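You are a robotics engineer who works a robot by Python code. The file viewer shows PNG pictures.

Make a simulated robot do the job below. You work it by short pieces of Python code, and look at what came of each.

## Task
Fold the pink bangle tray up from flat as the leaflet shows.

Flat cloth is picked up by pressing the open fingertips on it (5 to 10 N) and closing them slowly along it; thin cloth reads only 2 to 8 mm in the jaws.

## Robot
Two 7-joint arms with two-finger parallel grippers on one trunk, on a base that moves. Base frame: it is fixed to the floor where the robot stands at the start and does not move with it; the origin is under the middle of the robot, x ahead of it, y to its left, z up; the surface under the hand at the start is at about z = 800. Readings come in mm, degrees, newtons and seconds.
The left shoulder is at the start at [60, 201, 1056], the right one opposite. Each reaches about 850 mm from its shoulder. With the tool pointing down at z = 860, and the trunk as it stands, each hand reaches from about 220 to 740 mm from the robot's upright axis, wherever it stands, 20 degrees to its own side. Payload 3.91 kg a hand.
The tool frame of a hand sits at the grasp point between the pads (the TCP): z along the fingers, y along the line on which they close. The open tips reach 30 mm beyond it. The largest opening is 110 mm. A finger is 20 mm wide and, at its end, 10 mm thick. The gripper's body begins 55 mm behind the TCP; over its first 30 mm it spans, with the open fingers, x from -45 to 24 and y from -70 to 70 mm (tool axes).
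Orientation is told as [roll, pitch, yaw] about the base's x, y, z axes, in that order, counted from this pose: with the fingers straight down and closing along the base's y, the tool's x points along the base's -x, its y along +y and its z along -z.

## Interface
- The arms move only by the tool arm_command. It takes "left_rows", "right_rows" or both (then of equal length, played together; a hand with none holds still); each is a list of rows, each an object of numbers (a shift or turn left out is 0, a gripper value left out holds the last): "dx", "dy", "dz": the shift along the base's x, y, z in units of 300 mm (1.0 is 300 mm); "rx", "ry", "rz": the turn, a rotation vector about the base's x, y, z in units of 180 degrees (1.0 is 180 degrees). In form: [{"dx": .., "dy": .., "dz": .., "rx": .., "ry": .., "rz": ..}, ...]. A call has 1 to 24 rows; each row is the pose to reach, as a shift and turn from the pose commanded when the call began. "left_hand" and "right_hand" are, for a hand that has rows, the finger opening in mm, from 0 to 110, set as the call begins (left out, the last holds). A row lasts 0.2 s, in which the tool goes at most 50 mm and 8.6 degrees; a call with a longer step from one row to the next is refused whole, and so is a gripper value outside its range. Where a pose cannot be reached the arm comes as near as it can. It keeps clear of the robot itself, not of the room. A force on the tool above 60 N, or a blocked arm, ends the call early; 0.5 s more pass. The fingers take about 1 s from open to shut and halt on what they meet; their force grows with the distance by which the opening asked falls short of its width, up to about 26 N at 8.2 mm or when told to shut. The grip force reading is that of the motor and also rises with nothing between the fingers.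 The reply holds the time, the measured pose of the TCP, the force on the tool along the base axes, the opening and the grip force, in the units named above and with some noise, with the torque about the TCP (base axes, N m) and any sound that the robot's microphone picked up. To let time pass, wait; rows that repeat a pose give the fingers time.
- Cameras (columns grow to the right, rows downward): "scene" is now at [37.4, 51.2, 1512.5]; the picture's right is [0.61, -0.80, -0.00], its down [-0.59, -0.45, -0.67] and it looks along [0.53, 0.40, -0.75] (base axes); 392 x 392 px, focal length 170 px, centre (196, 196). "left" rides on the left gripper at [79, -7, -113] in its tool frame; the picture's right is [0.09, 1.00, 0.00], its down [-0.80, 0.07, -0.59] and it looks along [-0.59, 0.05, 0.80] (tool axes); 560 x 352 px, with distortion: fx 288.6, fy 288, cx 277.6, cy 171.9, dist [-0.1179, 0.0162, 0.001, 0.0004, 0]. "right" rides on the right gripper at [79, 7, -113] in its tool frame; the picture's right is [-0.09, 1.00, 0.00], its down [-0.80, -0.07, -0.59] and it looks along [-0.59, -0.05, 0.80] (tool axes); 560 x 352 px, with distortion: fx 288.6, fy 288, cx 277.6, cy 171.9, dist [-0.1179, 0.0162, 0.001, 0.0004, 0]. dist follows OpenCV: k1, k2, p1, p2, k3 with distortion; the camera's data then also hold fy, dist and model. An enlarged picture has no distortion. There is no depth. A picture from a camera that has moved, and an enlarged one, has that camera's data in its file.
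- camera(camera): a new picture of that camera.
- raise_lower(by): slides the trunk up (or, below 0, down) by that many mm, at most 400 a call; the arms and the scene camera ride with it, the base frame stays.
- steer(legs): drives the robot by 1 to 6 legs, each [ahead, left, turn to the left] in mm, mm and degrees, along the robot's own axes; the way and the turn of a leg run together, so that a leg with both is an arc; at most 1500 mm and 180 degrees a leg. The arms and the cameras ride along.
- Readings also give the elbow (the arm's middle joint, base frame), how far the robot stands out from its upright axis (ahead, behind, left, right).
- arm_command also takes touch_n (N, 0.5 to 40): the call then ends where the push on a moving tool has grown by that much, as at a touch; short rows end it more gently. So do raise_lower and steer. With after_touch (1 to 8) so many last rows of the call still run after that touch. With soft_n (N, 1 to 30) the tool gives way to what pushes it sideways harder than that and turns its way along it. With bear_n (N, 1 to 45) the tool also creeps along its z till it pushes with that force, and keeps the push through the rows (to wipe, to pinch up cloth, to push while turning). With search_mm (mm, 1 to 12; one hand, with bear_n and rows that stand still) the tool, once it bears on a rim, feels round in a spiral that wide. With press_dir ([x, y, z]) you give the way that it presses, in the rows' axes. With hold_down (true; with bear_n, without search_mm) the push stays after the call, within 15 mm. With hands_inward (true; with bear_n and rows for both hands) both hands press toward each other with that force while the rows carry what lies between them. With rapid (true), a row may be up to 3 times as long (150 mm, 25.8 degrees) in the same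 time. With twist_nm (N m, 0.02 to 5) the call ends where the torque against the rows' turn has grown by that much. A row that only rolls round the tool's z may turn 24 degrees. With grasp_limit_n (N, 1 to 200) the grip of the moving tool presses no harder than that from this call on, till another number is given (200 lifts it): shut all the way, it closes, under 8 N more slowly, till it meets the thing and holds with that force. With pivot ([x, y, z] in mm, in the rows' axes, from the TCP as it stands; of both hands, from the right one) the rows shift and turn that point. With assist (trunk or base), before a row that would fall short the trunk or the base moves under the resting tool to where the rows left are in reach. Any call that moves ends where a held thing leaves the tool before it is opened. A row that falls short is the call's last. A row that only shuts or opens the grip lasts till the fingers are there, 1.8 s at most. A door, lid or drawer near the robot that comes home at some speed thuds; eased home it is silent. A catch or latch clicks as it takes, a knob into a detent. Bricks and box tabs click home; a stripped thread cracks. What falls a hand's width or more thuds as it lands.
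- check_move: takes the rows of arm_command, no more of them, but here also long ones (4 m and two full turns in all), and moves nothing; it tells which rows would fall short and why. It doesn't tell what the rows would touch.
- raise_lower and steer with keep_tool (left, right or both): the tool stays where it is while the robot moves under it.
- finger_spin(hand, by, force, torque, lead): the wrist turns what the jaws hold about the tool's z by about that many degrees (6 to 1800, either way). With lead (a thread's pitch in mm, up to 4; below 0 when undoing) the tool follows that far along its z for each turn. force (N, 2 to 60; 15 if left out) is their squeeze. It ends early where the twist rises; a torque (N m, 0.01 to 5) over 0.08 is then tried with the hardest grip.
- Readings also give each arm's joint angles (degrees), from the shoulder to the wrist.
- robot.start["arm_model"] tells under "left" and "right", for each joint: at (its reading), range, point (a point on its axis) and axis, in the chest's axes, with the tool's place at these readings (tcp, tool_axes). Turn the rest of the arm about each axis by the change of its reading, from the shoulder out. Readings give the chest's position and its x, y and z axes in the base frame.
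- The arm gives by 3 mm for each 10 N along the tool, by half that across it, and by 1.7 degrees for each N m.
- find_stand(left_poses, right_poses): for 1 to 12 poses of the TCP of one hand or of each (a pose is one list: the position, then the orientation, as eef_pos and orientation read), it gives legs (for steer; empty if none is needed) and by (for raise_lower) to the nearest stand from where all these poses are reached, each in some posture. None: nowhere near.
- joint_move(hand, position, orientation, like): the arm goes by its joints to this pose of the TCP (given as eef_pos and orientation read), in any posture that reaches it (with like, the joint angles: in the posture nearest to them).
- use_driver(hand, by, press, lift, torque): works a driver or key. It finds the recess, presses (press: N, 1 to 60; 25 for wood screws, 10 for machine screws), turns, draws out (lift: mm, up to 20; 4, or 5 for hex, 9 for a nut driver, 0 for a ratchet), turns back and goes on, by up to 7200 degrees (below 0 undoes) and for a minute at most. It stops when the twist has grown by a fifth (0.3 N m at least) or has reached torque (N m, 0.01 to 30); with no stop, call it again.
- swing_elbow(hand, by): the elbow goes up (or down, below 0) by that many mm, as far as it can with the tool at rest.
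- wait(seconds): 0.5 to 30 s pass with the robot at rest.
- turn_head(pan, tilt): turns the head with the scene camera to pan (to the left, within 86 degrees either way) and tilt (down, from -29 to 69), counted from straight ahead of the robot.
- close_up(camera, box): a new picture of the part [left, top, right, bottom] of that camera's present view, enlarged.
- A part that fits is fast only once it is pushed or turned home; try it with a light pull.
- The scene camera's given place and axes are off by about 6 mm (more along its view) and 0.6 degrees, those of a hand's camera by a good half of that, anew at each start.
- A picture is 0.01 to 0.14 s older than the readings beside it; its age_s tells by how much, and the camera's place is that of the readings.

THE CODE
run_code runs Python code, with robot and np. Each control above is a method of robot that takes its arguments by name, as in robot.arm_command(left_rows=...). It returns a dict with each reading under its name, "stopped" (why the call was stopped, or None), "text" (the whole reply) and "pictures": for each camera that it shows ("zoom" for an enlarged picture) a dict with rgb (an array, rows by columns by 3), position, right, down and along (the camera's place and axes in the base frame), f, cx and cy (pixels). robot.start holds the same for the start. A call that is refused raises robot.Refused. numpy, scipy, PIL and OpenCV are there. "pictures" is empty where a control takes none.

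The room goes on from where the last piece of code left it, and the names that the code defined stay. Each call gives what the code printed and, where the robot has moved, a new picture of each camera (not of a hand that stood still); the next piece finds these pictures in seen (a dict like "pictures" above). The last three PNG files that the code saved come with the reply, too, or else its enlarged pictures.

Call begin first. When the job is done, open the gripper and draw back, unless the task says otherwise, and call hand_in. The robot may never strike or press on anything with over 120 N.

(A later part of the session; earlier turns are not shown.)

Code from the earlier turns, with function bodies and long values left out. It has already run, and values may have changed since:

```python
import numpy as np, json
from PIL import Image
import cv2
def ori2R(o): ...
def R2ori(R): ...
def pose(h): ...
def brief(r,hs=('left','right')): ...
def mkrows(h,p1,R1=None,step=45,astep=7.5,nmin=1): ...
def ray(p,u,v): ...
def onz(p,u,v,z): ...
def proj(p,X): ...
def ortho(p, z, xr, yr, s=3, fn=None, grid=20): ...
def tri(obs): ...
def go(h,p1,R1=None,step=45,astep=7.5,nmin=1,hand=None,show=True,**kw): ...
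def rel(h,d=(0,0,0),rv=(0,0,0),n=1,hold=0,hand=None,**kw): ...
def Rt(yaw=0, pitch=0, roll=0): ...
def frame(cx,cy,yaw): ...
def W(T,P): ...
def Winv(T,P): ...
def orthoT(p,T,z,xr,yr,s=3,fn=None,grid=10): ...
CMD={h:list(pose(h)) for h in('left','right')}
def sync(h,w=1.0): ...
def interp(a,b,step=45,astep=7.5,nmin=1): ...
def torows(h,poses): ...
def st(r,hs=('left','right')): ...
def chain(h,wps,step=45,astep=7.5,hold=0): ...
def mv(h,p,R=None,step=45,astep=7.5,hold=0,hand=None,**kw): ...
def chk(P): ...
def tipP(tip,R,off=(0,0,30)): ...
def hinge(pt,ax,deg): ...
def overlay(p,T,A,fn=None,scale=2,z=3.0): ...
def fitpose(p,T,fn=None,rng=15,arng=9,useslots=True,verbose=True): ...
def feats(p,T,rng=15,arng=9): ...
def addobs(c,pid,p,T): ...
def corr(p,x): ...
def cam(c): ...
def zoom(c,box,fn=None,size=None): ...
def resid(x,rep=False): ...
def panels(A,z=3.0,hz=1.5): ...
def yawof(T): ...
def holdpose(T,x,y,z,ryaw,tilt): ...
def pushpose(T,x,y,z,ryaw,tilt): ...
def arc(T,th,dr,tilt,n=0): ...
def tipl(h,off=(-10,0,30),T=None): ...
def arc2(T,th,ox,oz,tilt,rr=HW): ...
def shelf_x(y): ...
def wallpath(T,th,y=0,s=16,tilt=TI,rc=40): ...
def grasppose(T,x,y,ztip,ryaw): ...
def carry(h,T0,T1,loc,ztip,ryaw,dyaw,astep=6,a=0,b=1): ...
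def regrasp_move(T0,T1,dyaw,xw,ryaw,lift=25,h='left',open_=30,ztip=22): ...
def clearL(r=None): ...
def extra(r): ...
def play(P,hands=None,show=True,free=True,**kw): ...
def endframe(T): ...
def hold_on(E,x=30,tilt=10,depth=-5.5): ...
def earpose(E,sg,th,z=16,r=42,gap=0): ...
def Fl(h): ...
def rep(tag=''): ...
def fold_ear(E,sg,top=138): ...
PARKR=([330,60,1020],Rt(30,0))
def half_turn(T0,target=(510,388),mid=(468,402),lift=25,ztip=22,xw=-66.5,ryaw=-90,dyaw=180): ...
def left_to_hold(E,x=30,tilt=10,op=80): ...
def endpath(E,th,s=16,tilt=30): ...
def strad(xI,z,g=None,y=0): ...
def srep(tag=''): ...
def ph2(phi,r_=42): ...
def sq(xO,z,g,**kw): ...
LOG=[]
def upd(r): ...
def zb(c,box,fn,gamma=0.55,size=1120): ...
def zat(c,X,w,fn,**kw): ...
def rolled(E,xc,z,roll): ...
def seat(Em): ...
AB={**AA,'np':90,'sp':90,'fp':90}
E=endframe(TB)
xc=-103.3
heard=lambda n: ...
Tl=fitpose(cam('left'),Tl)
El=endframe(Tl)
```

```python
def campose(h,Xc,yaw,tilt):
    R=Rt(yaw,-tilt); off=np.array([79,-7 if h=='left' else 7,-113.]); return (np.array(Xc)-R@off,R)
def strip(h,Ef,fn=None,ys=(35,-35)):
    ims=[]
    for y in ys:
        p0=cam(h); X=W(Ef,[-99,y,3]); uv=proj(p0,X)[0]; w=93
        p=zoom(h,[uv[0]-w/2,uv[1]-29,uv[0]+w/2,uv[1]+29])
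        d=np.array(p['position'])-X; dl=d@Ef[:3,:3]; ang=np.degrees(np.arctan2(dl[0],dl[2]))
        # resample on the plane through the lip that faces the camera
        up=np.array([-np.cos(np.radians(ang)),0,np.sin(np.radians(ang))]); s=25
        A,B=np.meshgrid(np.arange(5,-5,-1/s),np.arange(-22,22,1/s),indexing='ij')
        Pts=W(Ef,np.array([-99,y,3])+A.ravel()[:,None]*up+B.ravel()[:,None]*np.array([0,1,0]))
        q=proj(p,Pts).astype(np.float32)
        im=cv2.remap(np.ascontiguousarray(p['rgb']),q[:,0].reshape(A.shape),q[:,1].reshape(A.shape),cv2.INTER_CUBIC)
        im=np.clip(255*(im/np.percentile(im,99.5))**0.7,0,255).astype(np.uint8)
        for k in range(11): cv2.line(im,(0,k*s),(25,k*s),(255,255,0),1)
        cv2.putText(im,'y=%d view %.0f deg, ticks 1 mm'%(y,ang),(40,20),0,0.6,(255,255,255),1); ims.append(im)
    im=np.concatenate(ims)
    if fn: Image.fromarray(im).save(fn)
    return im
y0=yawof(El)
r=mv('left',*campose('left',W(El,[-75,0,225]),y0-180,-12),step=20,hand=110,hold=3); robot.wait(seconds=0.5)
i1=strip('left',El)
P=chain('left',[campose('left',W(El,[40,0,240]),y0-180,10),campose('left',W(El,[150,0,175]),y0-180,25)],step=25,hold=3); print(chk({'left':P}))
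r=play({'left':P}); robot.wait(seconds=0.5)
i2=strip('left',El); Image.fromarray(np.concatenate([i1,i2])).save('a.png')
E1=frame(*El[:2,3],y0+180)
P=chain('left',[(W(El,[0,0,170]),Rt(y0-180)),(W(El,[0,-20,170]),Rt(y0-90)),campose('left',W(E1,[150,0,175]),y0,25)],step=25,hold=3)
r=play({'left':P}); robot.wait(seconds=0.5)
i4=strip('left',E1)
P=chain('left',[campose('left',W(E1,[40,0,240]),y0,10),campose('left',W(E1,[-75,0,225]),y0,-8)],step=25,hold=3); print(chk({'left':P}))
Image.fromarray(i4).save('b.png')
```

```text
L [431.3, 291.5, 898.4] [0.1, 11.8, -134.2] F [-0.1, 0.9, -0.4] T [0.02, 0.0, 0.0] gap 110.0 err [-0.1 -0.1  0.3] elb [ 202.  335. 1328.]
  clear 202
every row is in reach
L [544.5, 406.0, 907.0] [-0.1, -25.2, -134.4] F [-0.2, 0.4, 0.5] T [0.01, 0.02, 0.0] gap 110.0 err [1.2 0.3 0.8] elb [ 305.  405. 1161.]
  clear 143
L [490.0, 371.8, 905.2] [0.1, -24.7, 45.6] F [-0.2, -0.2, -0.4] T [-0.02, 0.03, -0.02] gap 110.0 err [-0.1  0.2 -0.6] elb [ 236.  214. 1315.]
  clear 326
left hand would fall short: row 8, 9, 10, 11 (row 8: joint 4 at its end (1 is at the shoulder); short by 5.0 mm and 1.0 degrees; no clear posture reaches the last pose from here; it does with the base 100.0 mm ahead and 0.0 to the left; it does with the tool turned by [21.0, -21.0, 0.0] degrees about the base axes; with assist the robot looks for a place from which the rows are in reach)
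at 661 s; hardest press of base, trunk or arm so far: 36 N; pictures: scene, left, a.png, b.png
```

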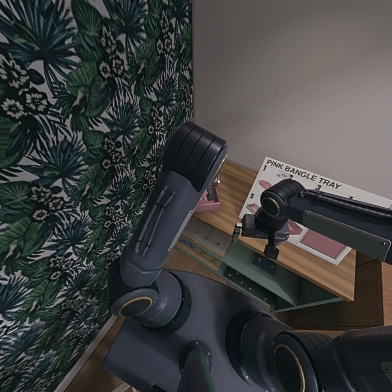

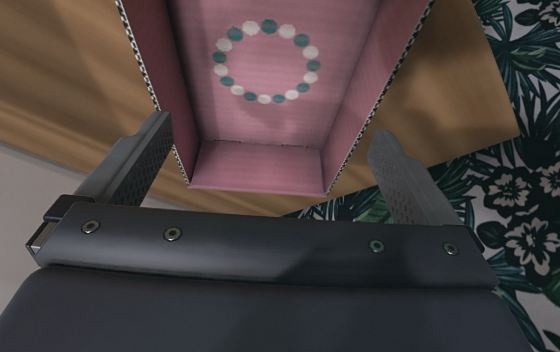

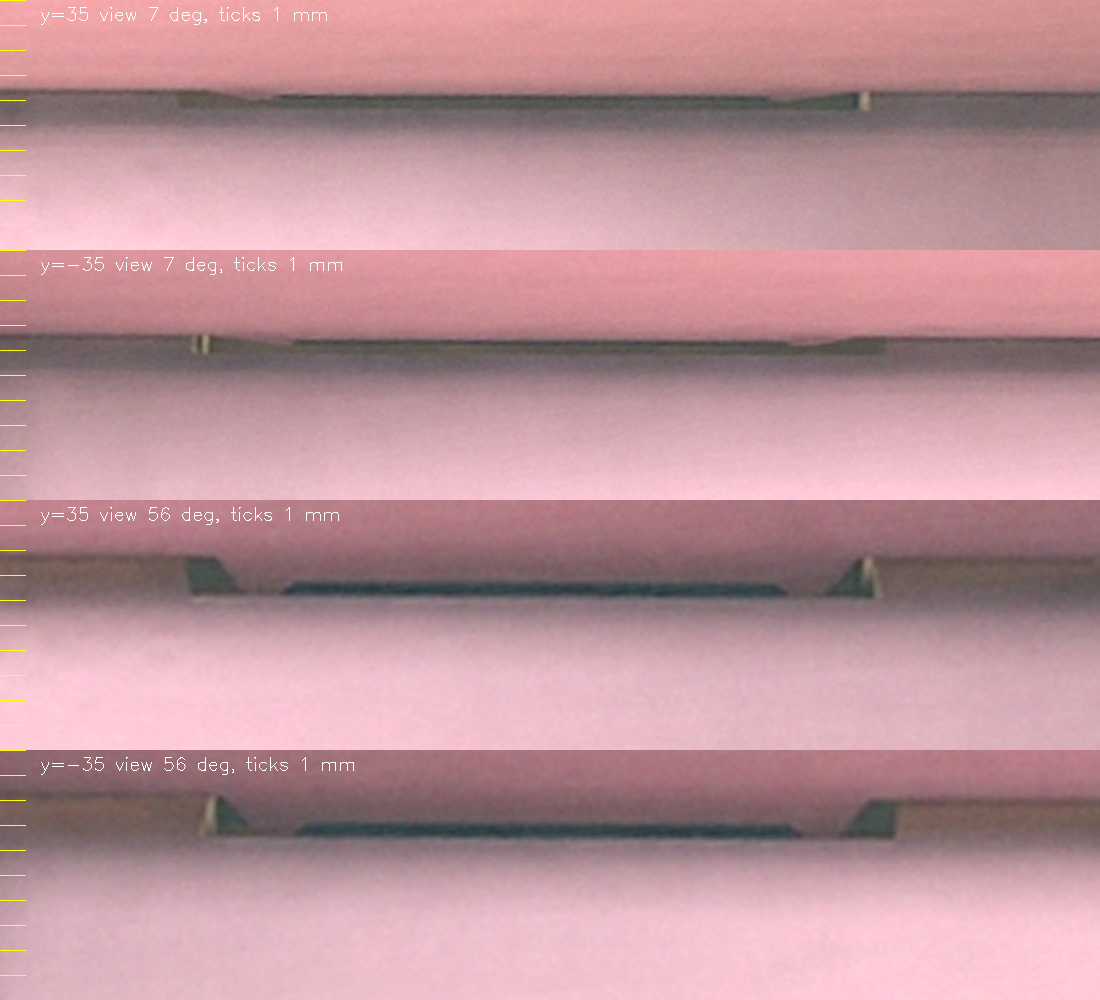

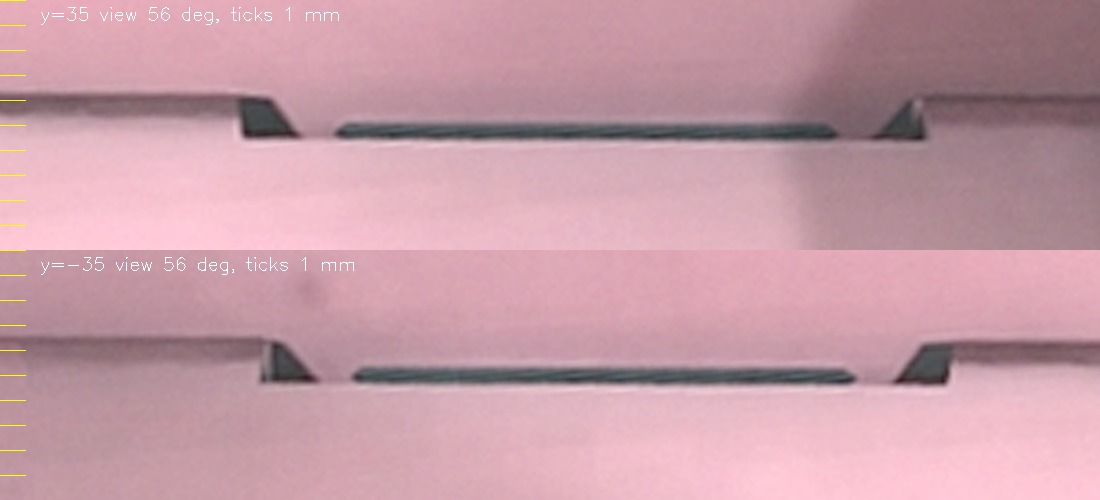

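```python
P=chain('left',[(W(El,[0,-20,170]),Rt(y0-90)),(W(El,[10,0,170]),Rt(y0-180)),campose('left',W(El,[150,0,185]),y0-180,20)],step=25,hold=3)
r=play({'left':P},{'left':90}); robot.wait(seconds=0.5)
Tl=fitpose(cam('left'),Tl); El=endframe(Tl); print(Winv(E,Tl[:3,3]))
i0=strip('left',El,ys=(-35,))
wps=[(W(E,[-190,-70,210]),Rt(95)),rolled(E,-100,110,0)]
print(chk({'right':wps+[rolled(E,xc+4.5,65,5),rolled(E,xc,8,5)]}))
r=play({'right':chain('right',wps,hold=2)},{'right':28})
r=play({'right':chain('right',[rolled(E,xc+4.5,65,5),rolled(E,xc,19,5)],step=12,hold=2)},show=False); srep()
for g in (16,10):
    r=mv('right',*rolled(E,xc,19,5),step=2,hold=4,hand=g,free=False,show=False); srep(g)
for z_ in (16,14,12,10,8):
    r=mv('right',*rolled(E,xc,z_,5),step=1,hold=3,free=False,show=False); srep(z_)
    if Fl('right')[2]>11: break
i1=strip('left',El,ys=(-35,))
r=mv('right',*CMD['right'],hold=5,hand=6.5,free=False,show=False); srep('squeeze')
i2=strip('left',El,ys=(-35,))
for g in (15,26):
    r=mv('right',*CMD['right'],hold=4,hand=g,free=False,show=False); srep(g)
robot.wait(seconds=1)
i3=strip('left',El,ys=(-35,))
Image.fromarray(np.concatenate([i0,i1,i2,i3])).save('a.png')
```

```text
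L [546.4, 410.9, 905.3] [-0.1, -19.9, -134.5] F [-0.1, 0.6, 0.8] T [0.02, 0.0, 0.01] gap 89.5 err [-0.8  0.5 -0.4] elb [ 294.  409. 1177.]
  clear 138
fit [516.4 387.6] -44.39 n 17 slots 0 res 0.32 scale 0.9996 flip 0
[ 2.782 -1.185  0.   ]
every row is in reach
R [440.5, 313.4, 938.8] [-0.1, 0.0, 135.8] F [0.4, 0.1, 0.3] T [0.01, 0.05, -0.04] gap 28.2 err [-2.3 -1.2 -0.9] elb [ 389.   14. 1220.]
 xI -89.4 xO -117.6 y 0.1 z 17.3 gap 28.2 gf 0.0 FR [-0.4 -0.4  0.6] FL [-0.4 -0.8  0.1]
16 xI -94.9 xO -110.9 y -1.0 z 18.9 gap 16.0 gf 0.1 FR [0.4 0.8 0. ] FL [-0.3  0.6 -0.9]
10 xI -97.3 xO -108.9 y -1.0 z 19.4 gap 11.6 gf 3.0 FR [-0.2 -0.2  0.6] FL [-0.8  0.4 -0.3]
16 xI -96.0 xO -107.7 y 0.5 z 18.2 gap 11.7 gf 4.1 FR [ 0.5 -1.8  4.6] FL [0.8 1.1 0.2]
14 xI -96.7 xO -108.4 y -0.2 z 17.3 gap 11.7 gf 4.1 FR [0.8 1.2 5.3] FL [ 0.1  0.4 -0.3]
12 xI -96.5 xO -108.2 y -0.1 z 16.1 gap 11.7 gf 3.2 FR [-0.1  0.8  4.3] FL [0.1 0.4 0.5]
10 xI -96.4 xO -107.9 y 1.5 z 13.1 gap 11.5 gf 6.4 FR [2.1 0.8 4.8] FL [ 0.1 -0.6 -0.1]
8 xI -96.4 xO -108.3 y 0.1 z 12.1 gap 11.9 gf 5.8 FR [-0.5  1.1  8.3] FL [ 0.2  0.4 -0.5]
squeeze xI -96.6 xO -107.6 y 0.2 z 11.8 gap 11.0 gf 13.4 FR [-2.1  0.7  7.6] FL [0.8 0.9 0.2]
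15 xI -94.1 xO -109.2 y 0.2 z 11.9 gap 15.1 gf 0.0 FR [ 0.8  0.2 -0.3] FL [-0.1  0.4  1.4]
26 xI -87.6 xO -114.1 y -0.2 z 13.1 gap 26.5 gf 0.0 FR [-0.1 -0.4  0.3] FL [ 0.1 -0.2  0.2]
at 688 s; hardest press of base, trunk or arm so far: 36 N; pictures: scene, right, left, a.png
```

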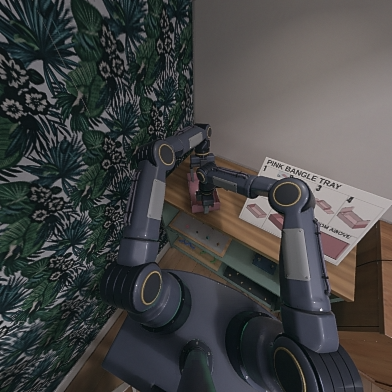

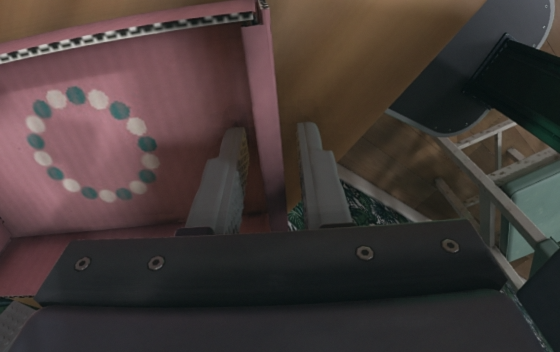

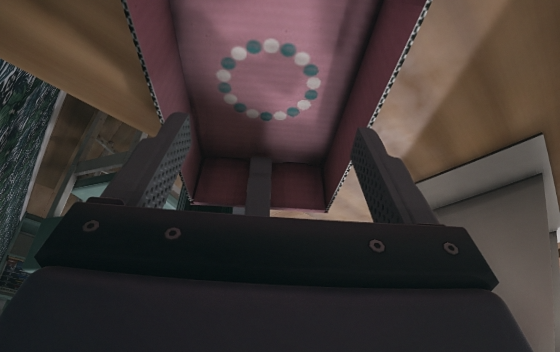

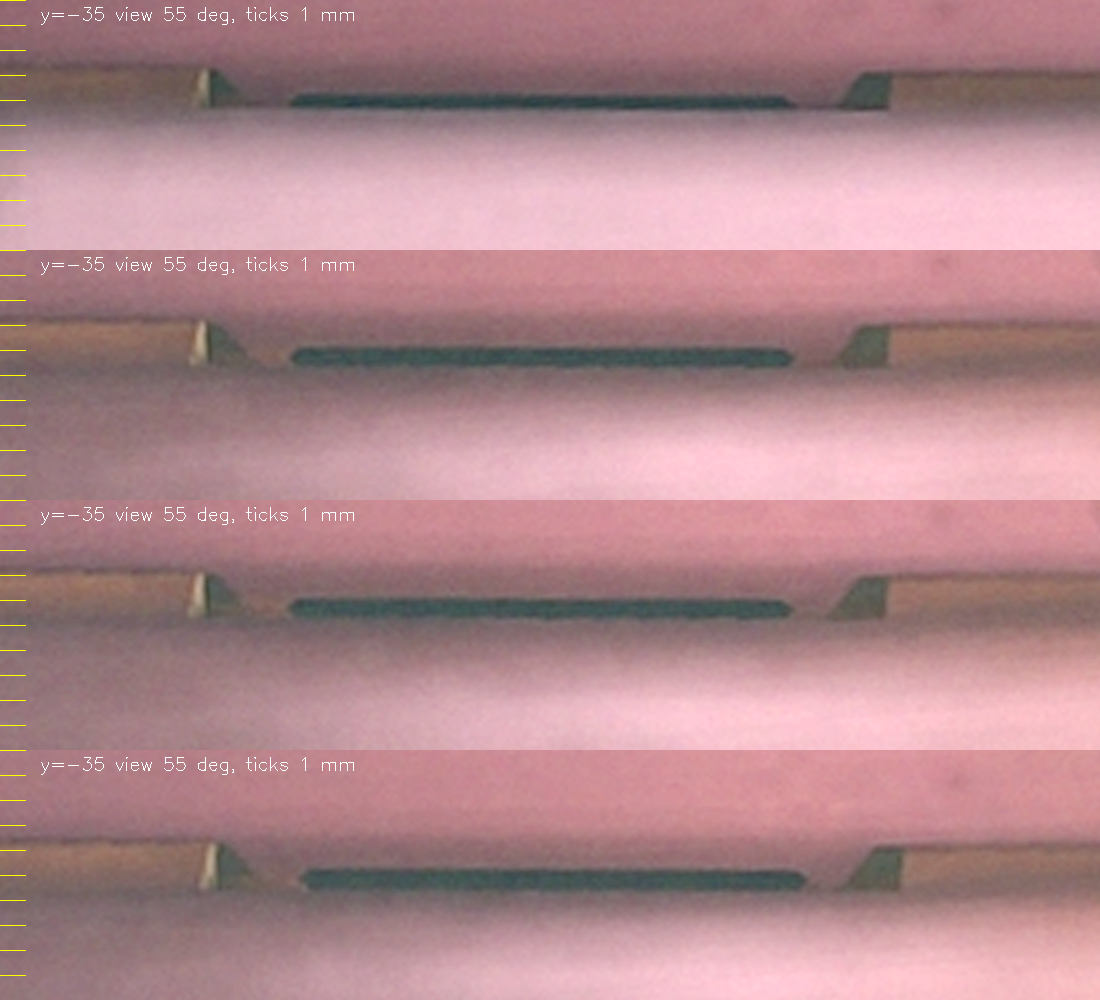

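```python
r=play({'right':chain('right',[rolled(E,xc+4.5,65,5),rolled(E,-100,110,0)],step=15)},show=False)
r=play({'right':chain('right',[(W(E,[-190,-70,210]),Rt(95)),PARKR])},{'right':110})
i0=strip('left',El,ys=(35,-35))
r=play({'left':chain('left',[campose('left',W(El,[40,0,240]),y0-180,10),campose('left',W(El,[-75,0,225]),y0-180,-12)],step=25,hold=3)},{'left':110}); robot.wait(seconds=0.5)
i1=strip('left',El); Image.fromarray(np.concatenate([i0,i1])).save('a.png')
```

```text
R [331.5, 60.3, 1020.2] [0.1, 0.3, 29.8] F [-0.3, -0.5, 0.1] T [-0.03, 0.03, 0.0] gap 110.0 err [1.1 0.2 0.2] elb [ 244. -200. 1374.]
L [432.8, 291.6, 897.7] [0.0, 12.0, -134.2] F [0.7, 0.3, 0.0] T [0.02, 0.02, 0.03] gap 110.0 err [ 1.1  0.7 -0.3] elb [ 200.  339. 1332.]
  clear 197
at 697 s; hardest press of base, trunk or arm so far: 36 N; pictures: scene, right, left, a.png
```

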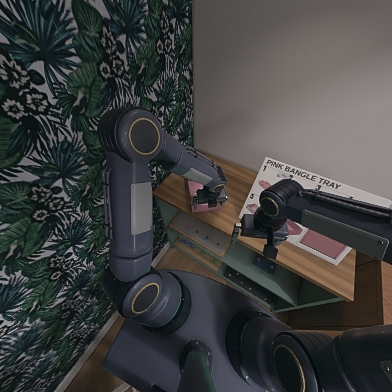

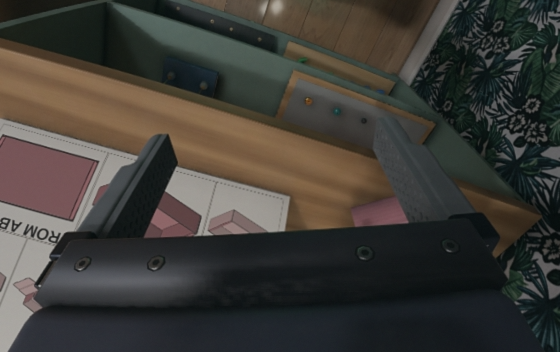

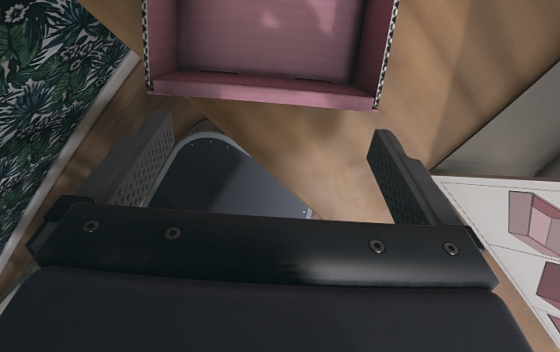

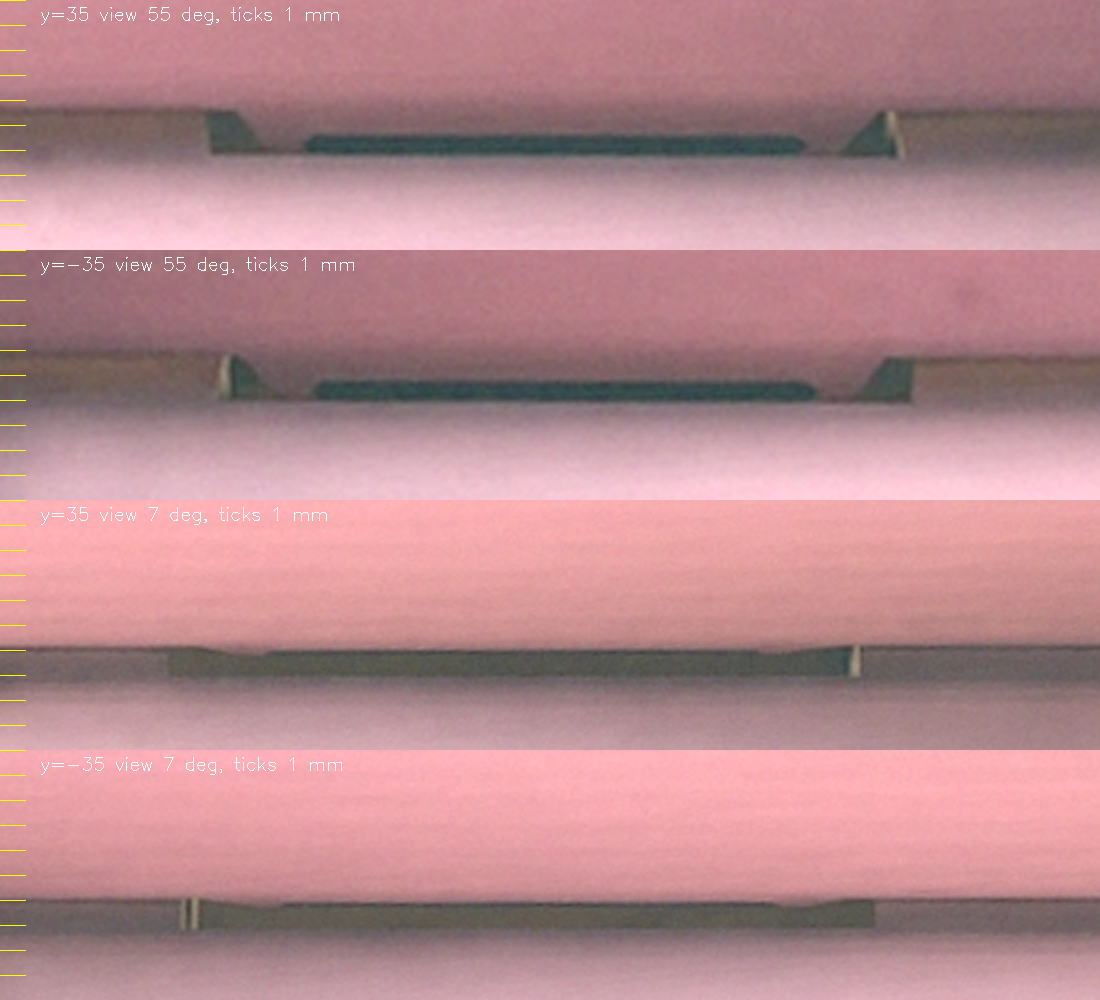

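```python
r=mv('left',*holdpose(El,30,0,110,-180,10),step=25,hand=80,hold=3); robot.wait(seconds=0.5)
T0=fitpose(cam('left'),Tl)
T0=frame(*W(T0,[1,0,0])[:2],yawof(T0))
h='left'; xw=-66.8; n0=len(LOG)
r=mv(h,*grasppose(T0,xw,0,80,-90),hand=30,hold=3)
r=mv(h,*grasppose(T0,xw,0,25,-90),step=15,hold=1,show=False)
assert np.linalg.norm(r['left_ft_force'])<3
r=mv(h,*CMD[h],hand=0,hold=4,grasp_limit_n=15,show=False); print('gap',r[h+'_finger_gap'],r[h+'_gripper_force'])
assert 1<r[h+'_finger_gap']<5
r=mv(h,*grasppose(T0,xw,0,45,-90),step=6,show=False)
T1=frame(605,420,11.7)
r=play({h:carry(h,T0,T1,(xw,0),45,-90,11.7-yawof(T0),astep=5)})
r=mv(h,*grasppose(T1,xw,0,25.5,-90),step=4,hold=2)
r=mv(h,*CMD[h],hand=30,hold=3,show=False)
r=mv(h,*grasppose(T1,xw,0,110,-90),step=15)
r=mv(h,W(T1,[0,40,190]),Rt(11.7-90),hand=110,hold=3); robot.wait(seconds=0.5)
pl=cam('left'); TB=fitpose(pl,T1)
AF={**AB,'nm':90,'sm':90,'fm':90}
overlay(pl,TB,AF,'a.png',z=1.5); orthoT(pl,TB,55,[-90,90],[-130,130],4,'b.png')
print([t for t in LOG[n0:] if 'heard' in t])
```

```text
L [535.0, 406.0, 941.3] [0.1, -10.1, -134.4] F [0.2, 0.1, 0.5] T [0.04, 0.0, -0.02] gap 79.6 err [0.7 0.2 0. ] elb [ 261.  410. 1237.]
  clear 133
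fit [516.2 389.5] -44.16 n 17 slots 0 res 0.35 scale 1.0043 flip 0
L [466.1, 433.5, 911.4] [0.1, 0.0, -133.9] F [0.6, 0.3, -0.1] T [0.02, -0.01, -0.02] gap 45.7 err [-2.1 -1.4  1. ] elb [ 201.  421. 1284.]
  clear 115
gap 2.3 15.9
L [539.0, 406.1, 875.4] [0.0, 0.1, -78.2] F [0.9, 0.3, -0.5] T [-0.03, 0.01, -0.01] gap 2.3 err [-0.4 -0.3  0.3] elb [ 275.  374. 1244.]
  clear 170
L [540.3, 405.9, 855.2] [0.1, 0.0, -78.4] F [0.3, 1.0, -0.3] T [-0.1, -0.01, -0.02] gap 2.3 err [ 0.5 -0.4 -0.2] elb [ 284.  376. 1236.]
  clear 170
L [539.1, 406.9, 939.9] [0.1, -0.1, -78.4] F [-0.3, 1.1, 0.4] T [0.0, -0.02, -0.01] gap 30.4 err [-0.4  0.3 -0.1] elb [ 253.  376. 1275.]
  clear 167
L [597.6, 458.4, 992.1] [0.0, 0.3, -78.4] F [-0.2, -1.1, -0.4] T [-0.04, -0.02, 0.02] gap 110.1 err [ 0.5 -0.6  1.6] elb [ 295.  375. 1213.]
  clear 172
fit [605.  419.3] 11.66 n 16 slots 0 res 0.34 scale 1.0011 flip 0
[]
at 717 s; hardest press of base, trunk or arm so far: 36 N; pictures: scene, left, a.png, b.png
```

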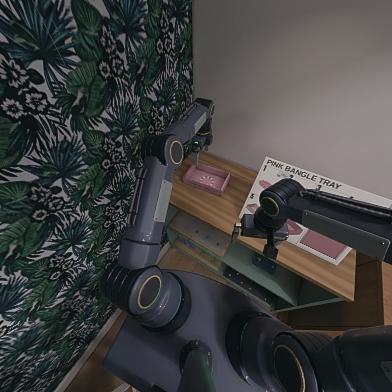

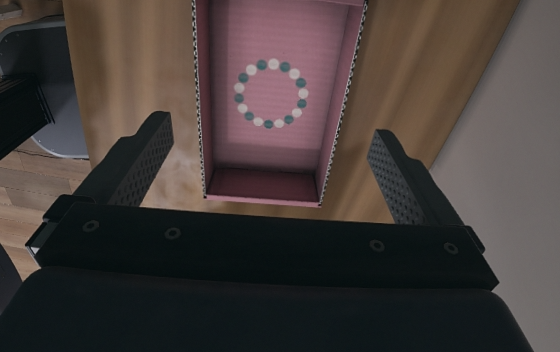

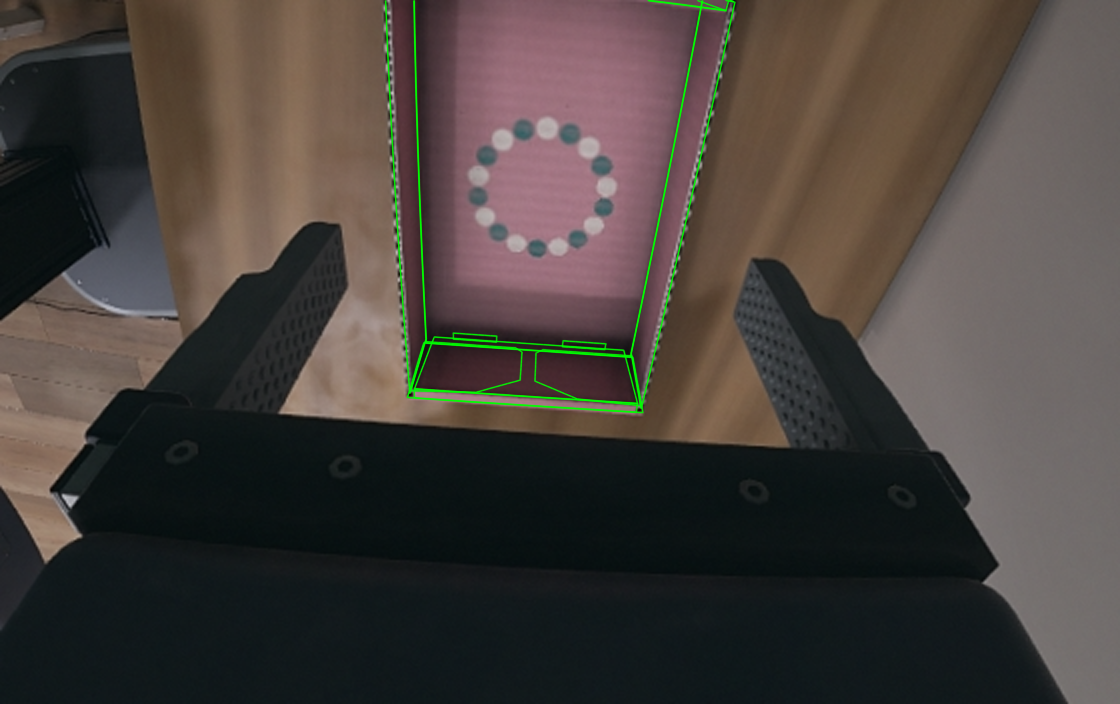

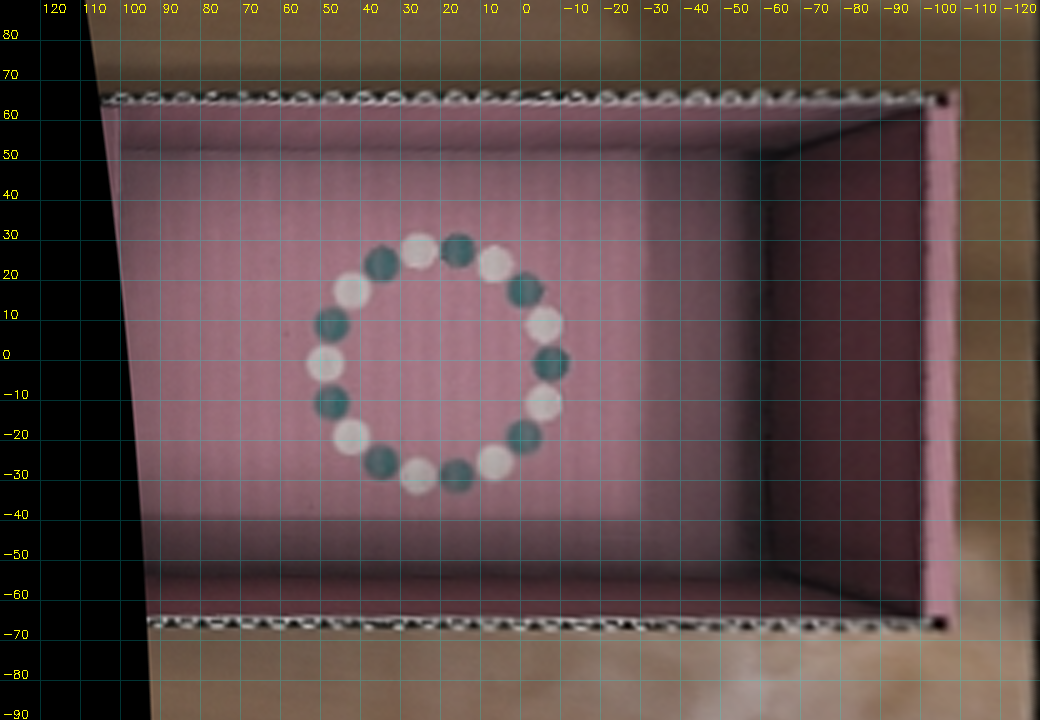

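```python
r=upd(robot.wait(seconds=20)); print(extra(r))
E2=endframe(TB); y0=yawof(E2); E1=frame(*E2[:2,3],y0+180)
r=mv('left',*campose('left',W(E2,[-10,0,215]),y0-180,5),step=25,hold=3); robot.wait(seconds=0.5)
i2=strip('left',E2)
P=chain('left',[(W(E2,[0,40,170]),Rt(y0-180)),(W(E2,[0,50,170]),Rt(y0-90)),campose('left',W(E1,[-10,0,215]),y0,5)],step=25,hold=3)
r=play({'left':P}); robot.wait(seconds=0.5)
i1=strip('left',E1); Image.fromarray(np.concatenate([i2,i1])).save('a.png')
```

```text
[]
L [631.5, 323.6, 909.1] [0.2, -4.9, -78.3] F [0.2, -0.2, -1.0] T [-0.01, 0.02, 0.0] gap 110.1 err [-0.2 -0.5 -0.2] elb [ 322.  332. 1192.]
  clear 218
L [578.4, 515.9, 908.5] [0.0, -5.0, 102.0] F [0.0, -0.2, -0.3] T [0.01, 0.01, -0.02] gap 110.1 err [ 0.1  1.1 -0.6] elb [ 318.  346. 1192.]
  clear 203
at 748 s; hardest press of base, trunk or arm so far: 36 N; pictures: scene, left, a.png
```

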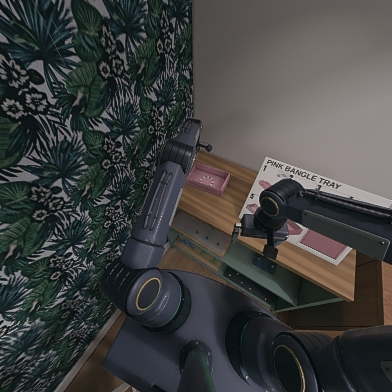

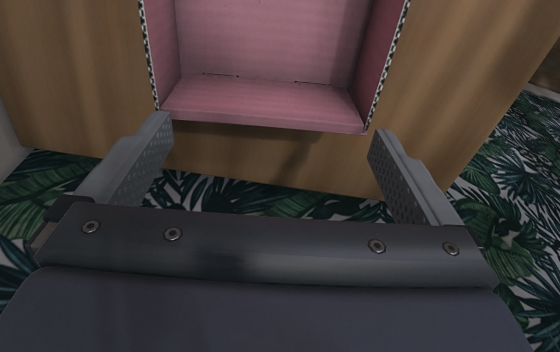

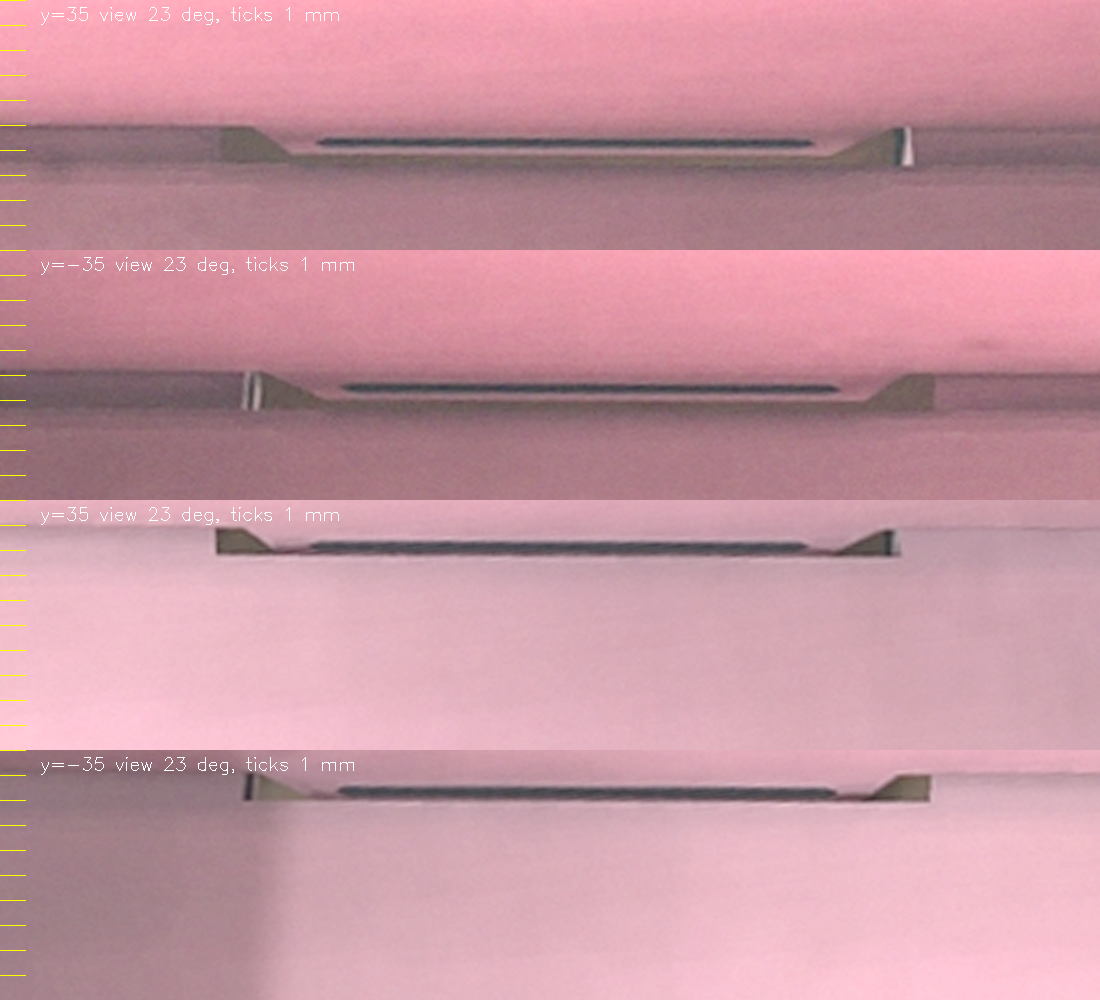

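```python
r=mv('left',*holdpose(E1,-92,0,68,-180,15),step=15,hand=60,hold=4); robot.wait(seconds=0.5)
ims=[strip('left',E1,ys=(35,))]
for z_ in (58,55,53.5,52,50.5,49,47.5,46,44.5):
    r=mv('left',*holdpose(E1,-92,0,z_,-180,15),step=3,hold=3,free=False,show=False); F=np.array(r['left_ft_force'])@E1[:3,:3]
    print(z_,tipl('left',(10,0,30),T=E1).round(1),F.round(1))
    if len(ims)==1 and F[2]>8: ims.append(strip('left',E1,ys=(35,)))
    if F[2]>17: break
ims.append(strip('left',E1,ys=(35,)))
r=mv('left',*holdpose(E1,-92,0,68,-180,15),step=3,hold=3); robot.wait(seconds=1)
ims.append(strip('left',E1,ys=(35,))); Image.fromarray(np.concatenate(ims)).save('a.png')
```

```text
L [586.2, 511.6, 899.5] [0.1, -15.1, 101.7] F [-0.2, 0.5, 0.5] T [0.01, 0.01, 0.01] gap 65.0 err [ 0.1  0.3 -0. ] elb [ 332.  318. 1183.]
  clear 233
58 [-93.3  -1.3  57.2] [ 0.5  0.1 -1. ]
55 [-92.4   1.   55.7] [ 0.6 -0.1  0.3]
53.5 [-90.8  -0.7  54.1] [ 0.4  0.3 -0.3]
52 [-90.7  -0.5  53.7] [-0.4  0.2  2.3]
50.5 [-91.3  -0.3  54.3] [-0.  -1.7  5.9]
49 [-91.5  -0.4  54.1] [ 0.9 -1.4  9.7]
47.5 [-91.   -0.2  54. ] [ 0.2 -3.6 11.2]
46 [-90.7   1.1  52.5] [ 0.4 -3.1 12.2]
44.5 [-90.7   1.1  52. ] [ 1.  -2.4 14.5]
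L [587.1, 511.0, 899.6] [0.2, -15.1, 101.6] F [0.5, 0.0, -0.2] T [0.04, 0.01, 0.0] gap 60.1 err [ 0.8 -0.2  0. ] elb [ 331.  316. 1184.]
  clear 235
at 762 s; hardest press of base, trunk or arm so far: 36 N; pictures: scene, left, a.png
```

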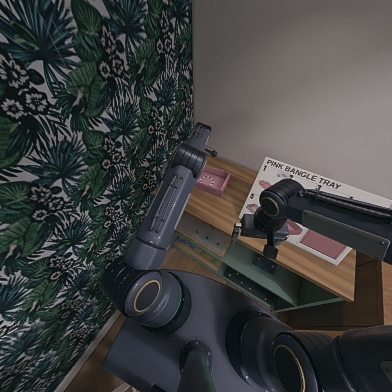

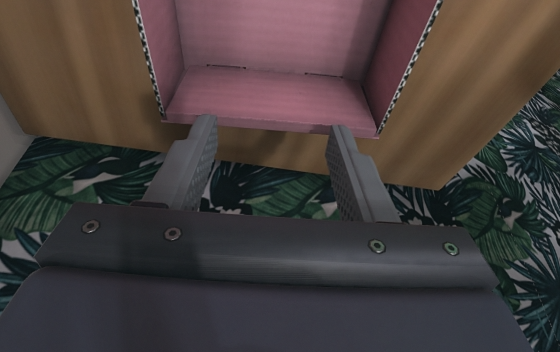

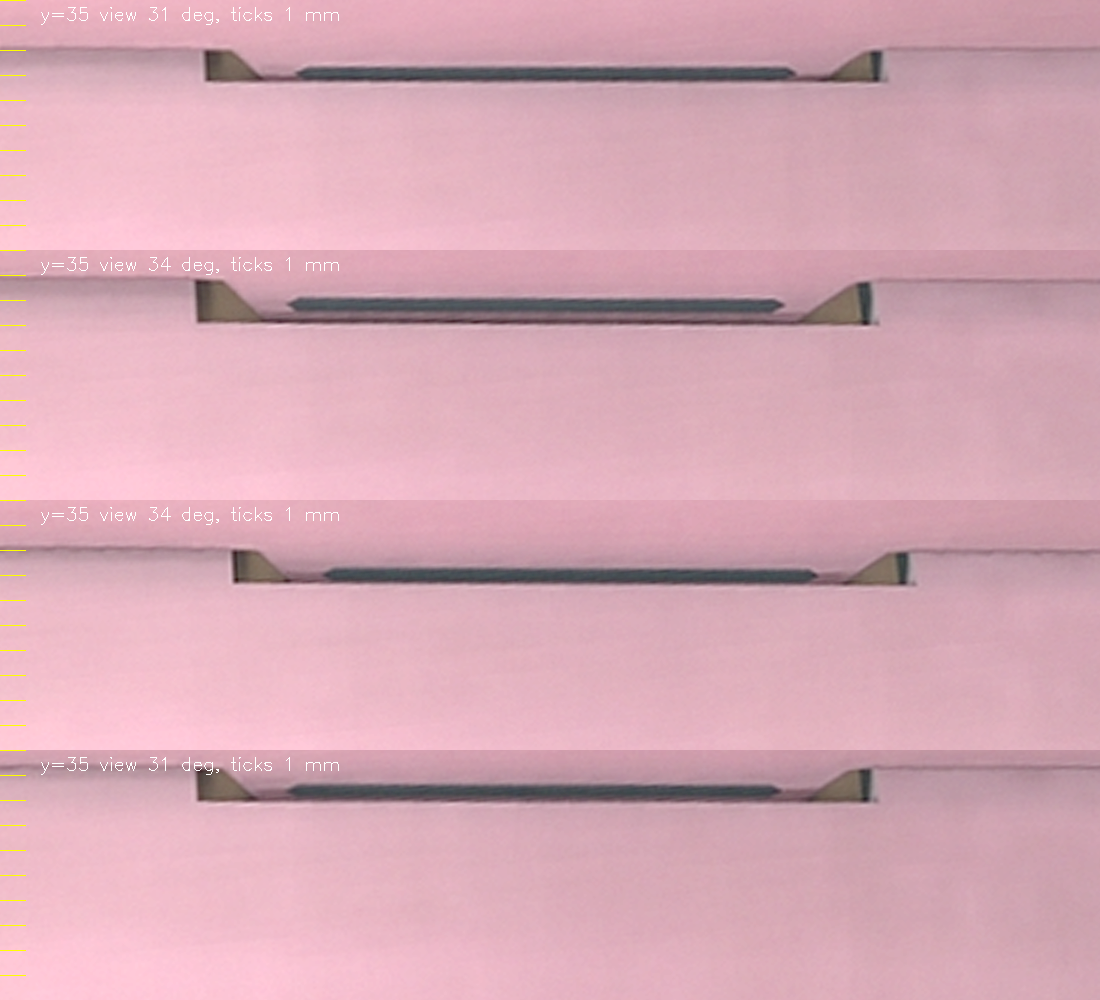

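```python
ims=[strip('left',E1)]
P=chain('left',[(W(E1,[-40,0,190]),Rt(90)),([480,380,1040],Rt(40)),([330,280,1100],Rt(16))],step=30,hold=2)
r=play({'left':P},{'left':110})
r=mv('right',[330,-90,1100],Rt(16),hand=110)
r=upd(robot.wait(seconds=15)); print(extra(r)); st(r)
r=upd(robot.turn_head(pan=15,tilt=48))
ps=cam('scene'); T=fitpose(zat('scene',W(TB,[0,0,20]),66,'a.png',gamma=0.8,size=900),TB)
zb('scene',[140,120,360,300],'b.png',gamma=0.8,size=1000)
ortho(zoom('scene',[200,150,380,330]),800,[420,620],[-300,250],2,'c.png',grid=50);
```

```text
L [330.1, 280.9, 1100.8] [-0.2, 0.0, 15.9] F [0.3, 0.0, -0.4] T [0.03, 0.01, -0.02] gap 110.1 err [0.1 0.7 0.6] elb [  28.  339. 1380.]
  clear 179
R [330.7, -89.2, 1099.3] [-0.1, -0.1, 16.2] F [-0.2, -0.6, -0.1] T [0.0, 0.02, 0.04] gap 110.0 err [ 0.5  0.6 -0.5] elb [  89. -284. 1357.]
[]
L [330.0, 280.4, 1101.0] [-0.2, -0.1, 16.0] F [0.4, 0.1, -0.9] T [0.01, -0.03, 0.02] gap 110.1 err [-0.   0.2  0.8] elb [  28.  339. 1380.]
R [330.7, -88.7, 1099.0] [0.0, -0.1, 16.2] F [-0.2, 0.3, 0.3] T [-0.01, 0.0, -0.02] gap 110.0 err [ 0.5  1.1 -0.8] elb [  89. -284. 1357.]
few features 1
at 785 s; hardest press of base, trunk or arm so far: 36 N; pictures: scene, right, left, a.png, b.png, c.png
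```

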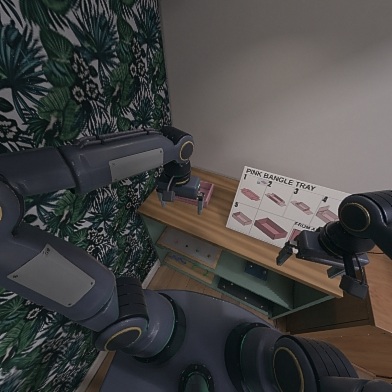

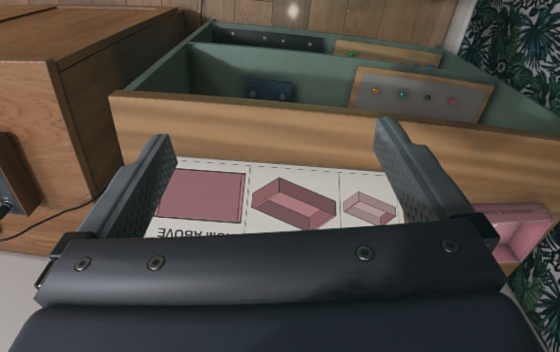

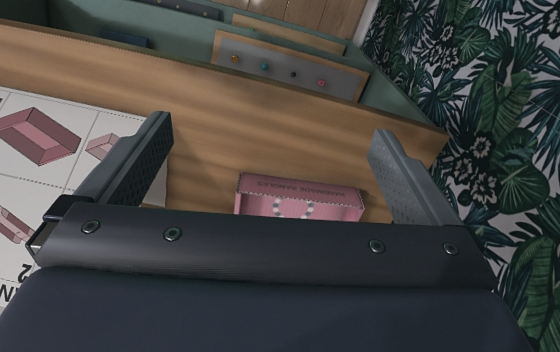

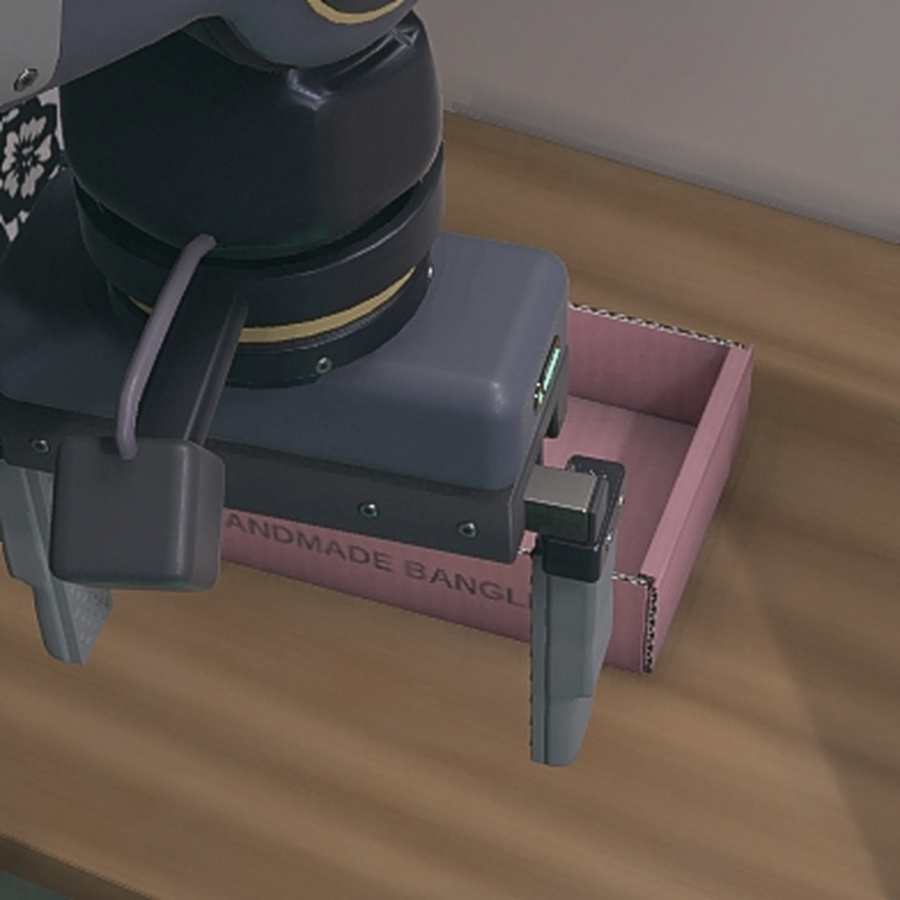

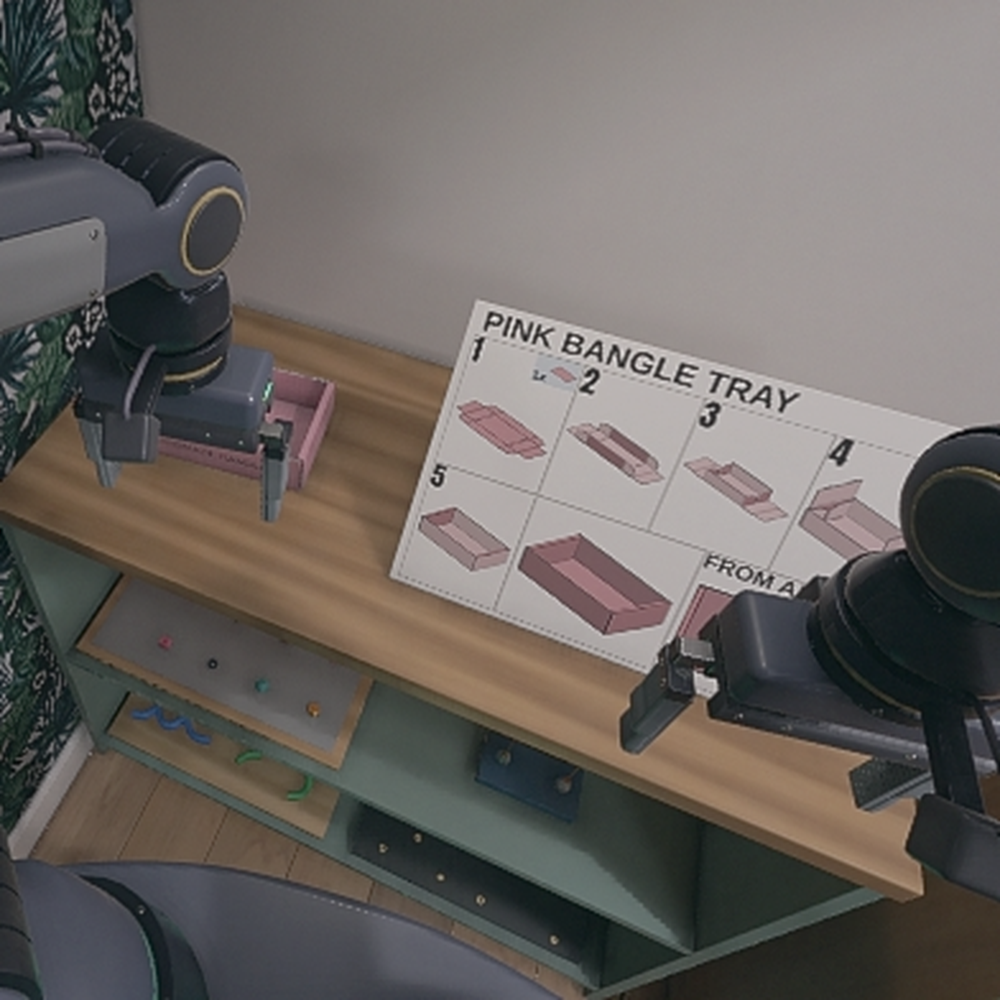

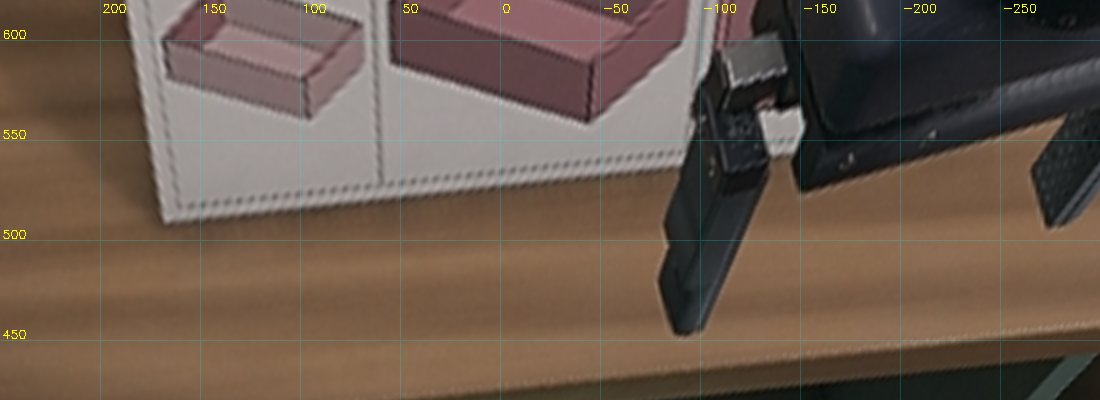

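```python
P=chain('left',[([500,350,1030],Rt(-30)),campose('left',W(E2,[20,0,235]),y0-180,5)],step=30,hold=3)
r=play({'left':P}); robot.wait(seconds=0.5); i2=strip('left',E2)
P=chain('left',[(W(E2,[0,50,180]),Rt(y0-90)),campose('left',W(E1,[20,0,235]),y0,5)],step=25,hold=3)
r=play({'left':P}); robot.wait(seconds=0.5); i1=strip('left',E1); Image.fromarray(np.concatenate([i2,i1])).save('a.png')
P=chain('left',[(W(E1,[-40,0,200]),Rt(90)),([450,370,1060],Rt(40)),([230,380,1130],Rt(16))],step=30,hold=2)
r=play({'left':P}); r=upd(robot.wait(seconds=2)); print(extra(r))
zat('scene',W(TB,[0,0,20]),70,'b.png',gamma=0.8,size=900);
```

```text
L [624.9, 352.3, 930.6] [-0.4, -4.9, -78.4] F [-0.9, -0.9, 0.0] T [0.01, -0.01, -0.01] gap 110.1 err [-0.6 -1.   1. ] elb [ 319.  336. 1202.]
  clear 214
L [584.5, 485.1, 929.3] [0.2, -4.9, 101.7] F [-0.4, -0.8, 0.2] T [0.01, -0.01, 0.01] gap 110.1 err [ 0.1  0.1 -0. ] elb [ 320.  322. 1206.]
  clear 227
L [228.7, 381.4, 1131.0] [-0.1, -0.4, 16.1] F [0.5, -0.3, -0.1] T [-0.02, 0.0, 0.01] gap 110.1 err [-1.   1.   0.8] elb [ -84.  398. 1334.]
  clear 108
[]
at 805 s; hardest press of base, trunk or arm so far: 36 N; pictures: scene, left, a.png, b.png
```

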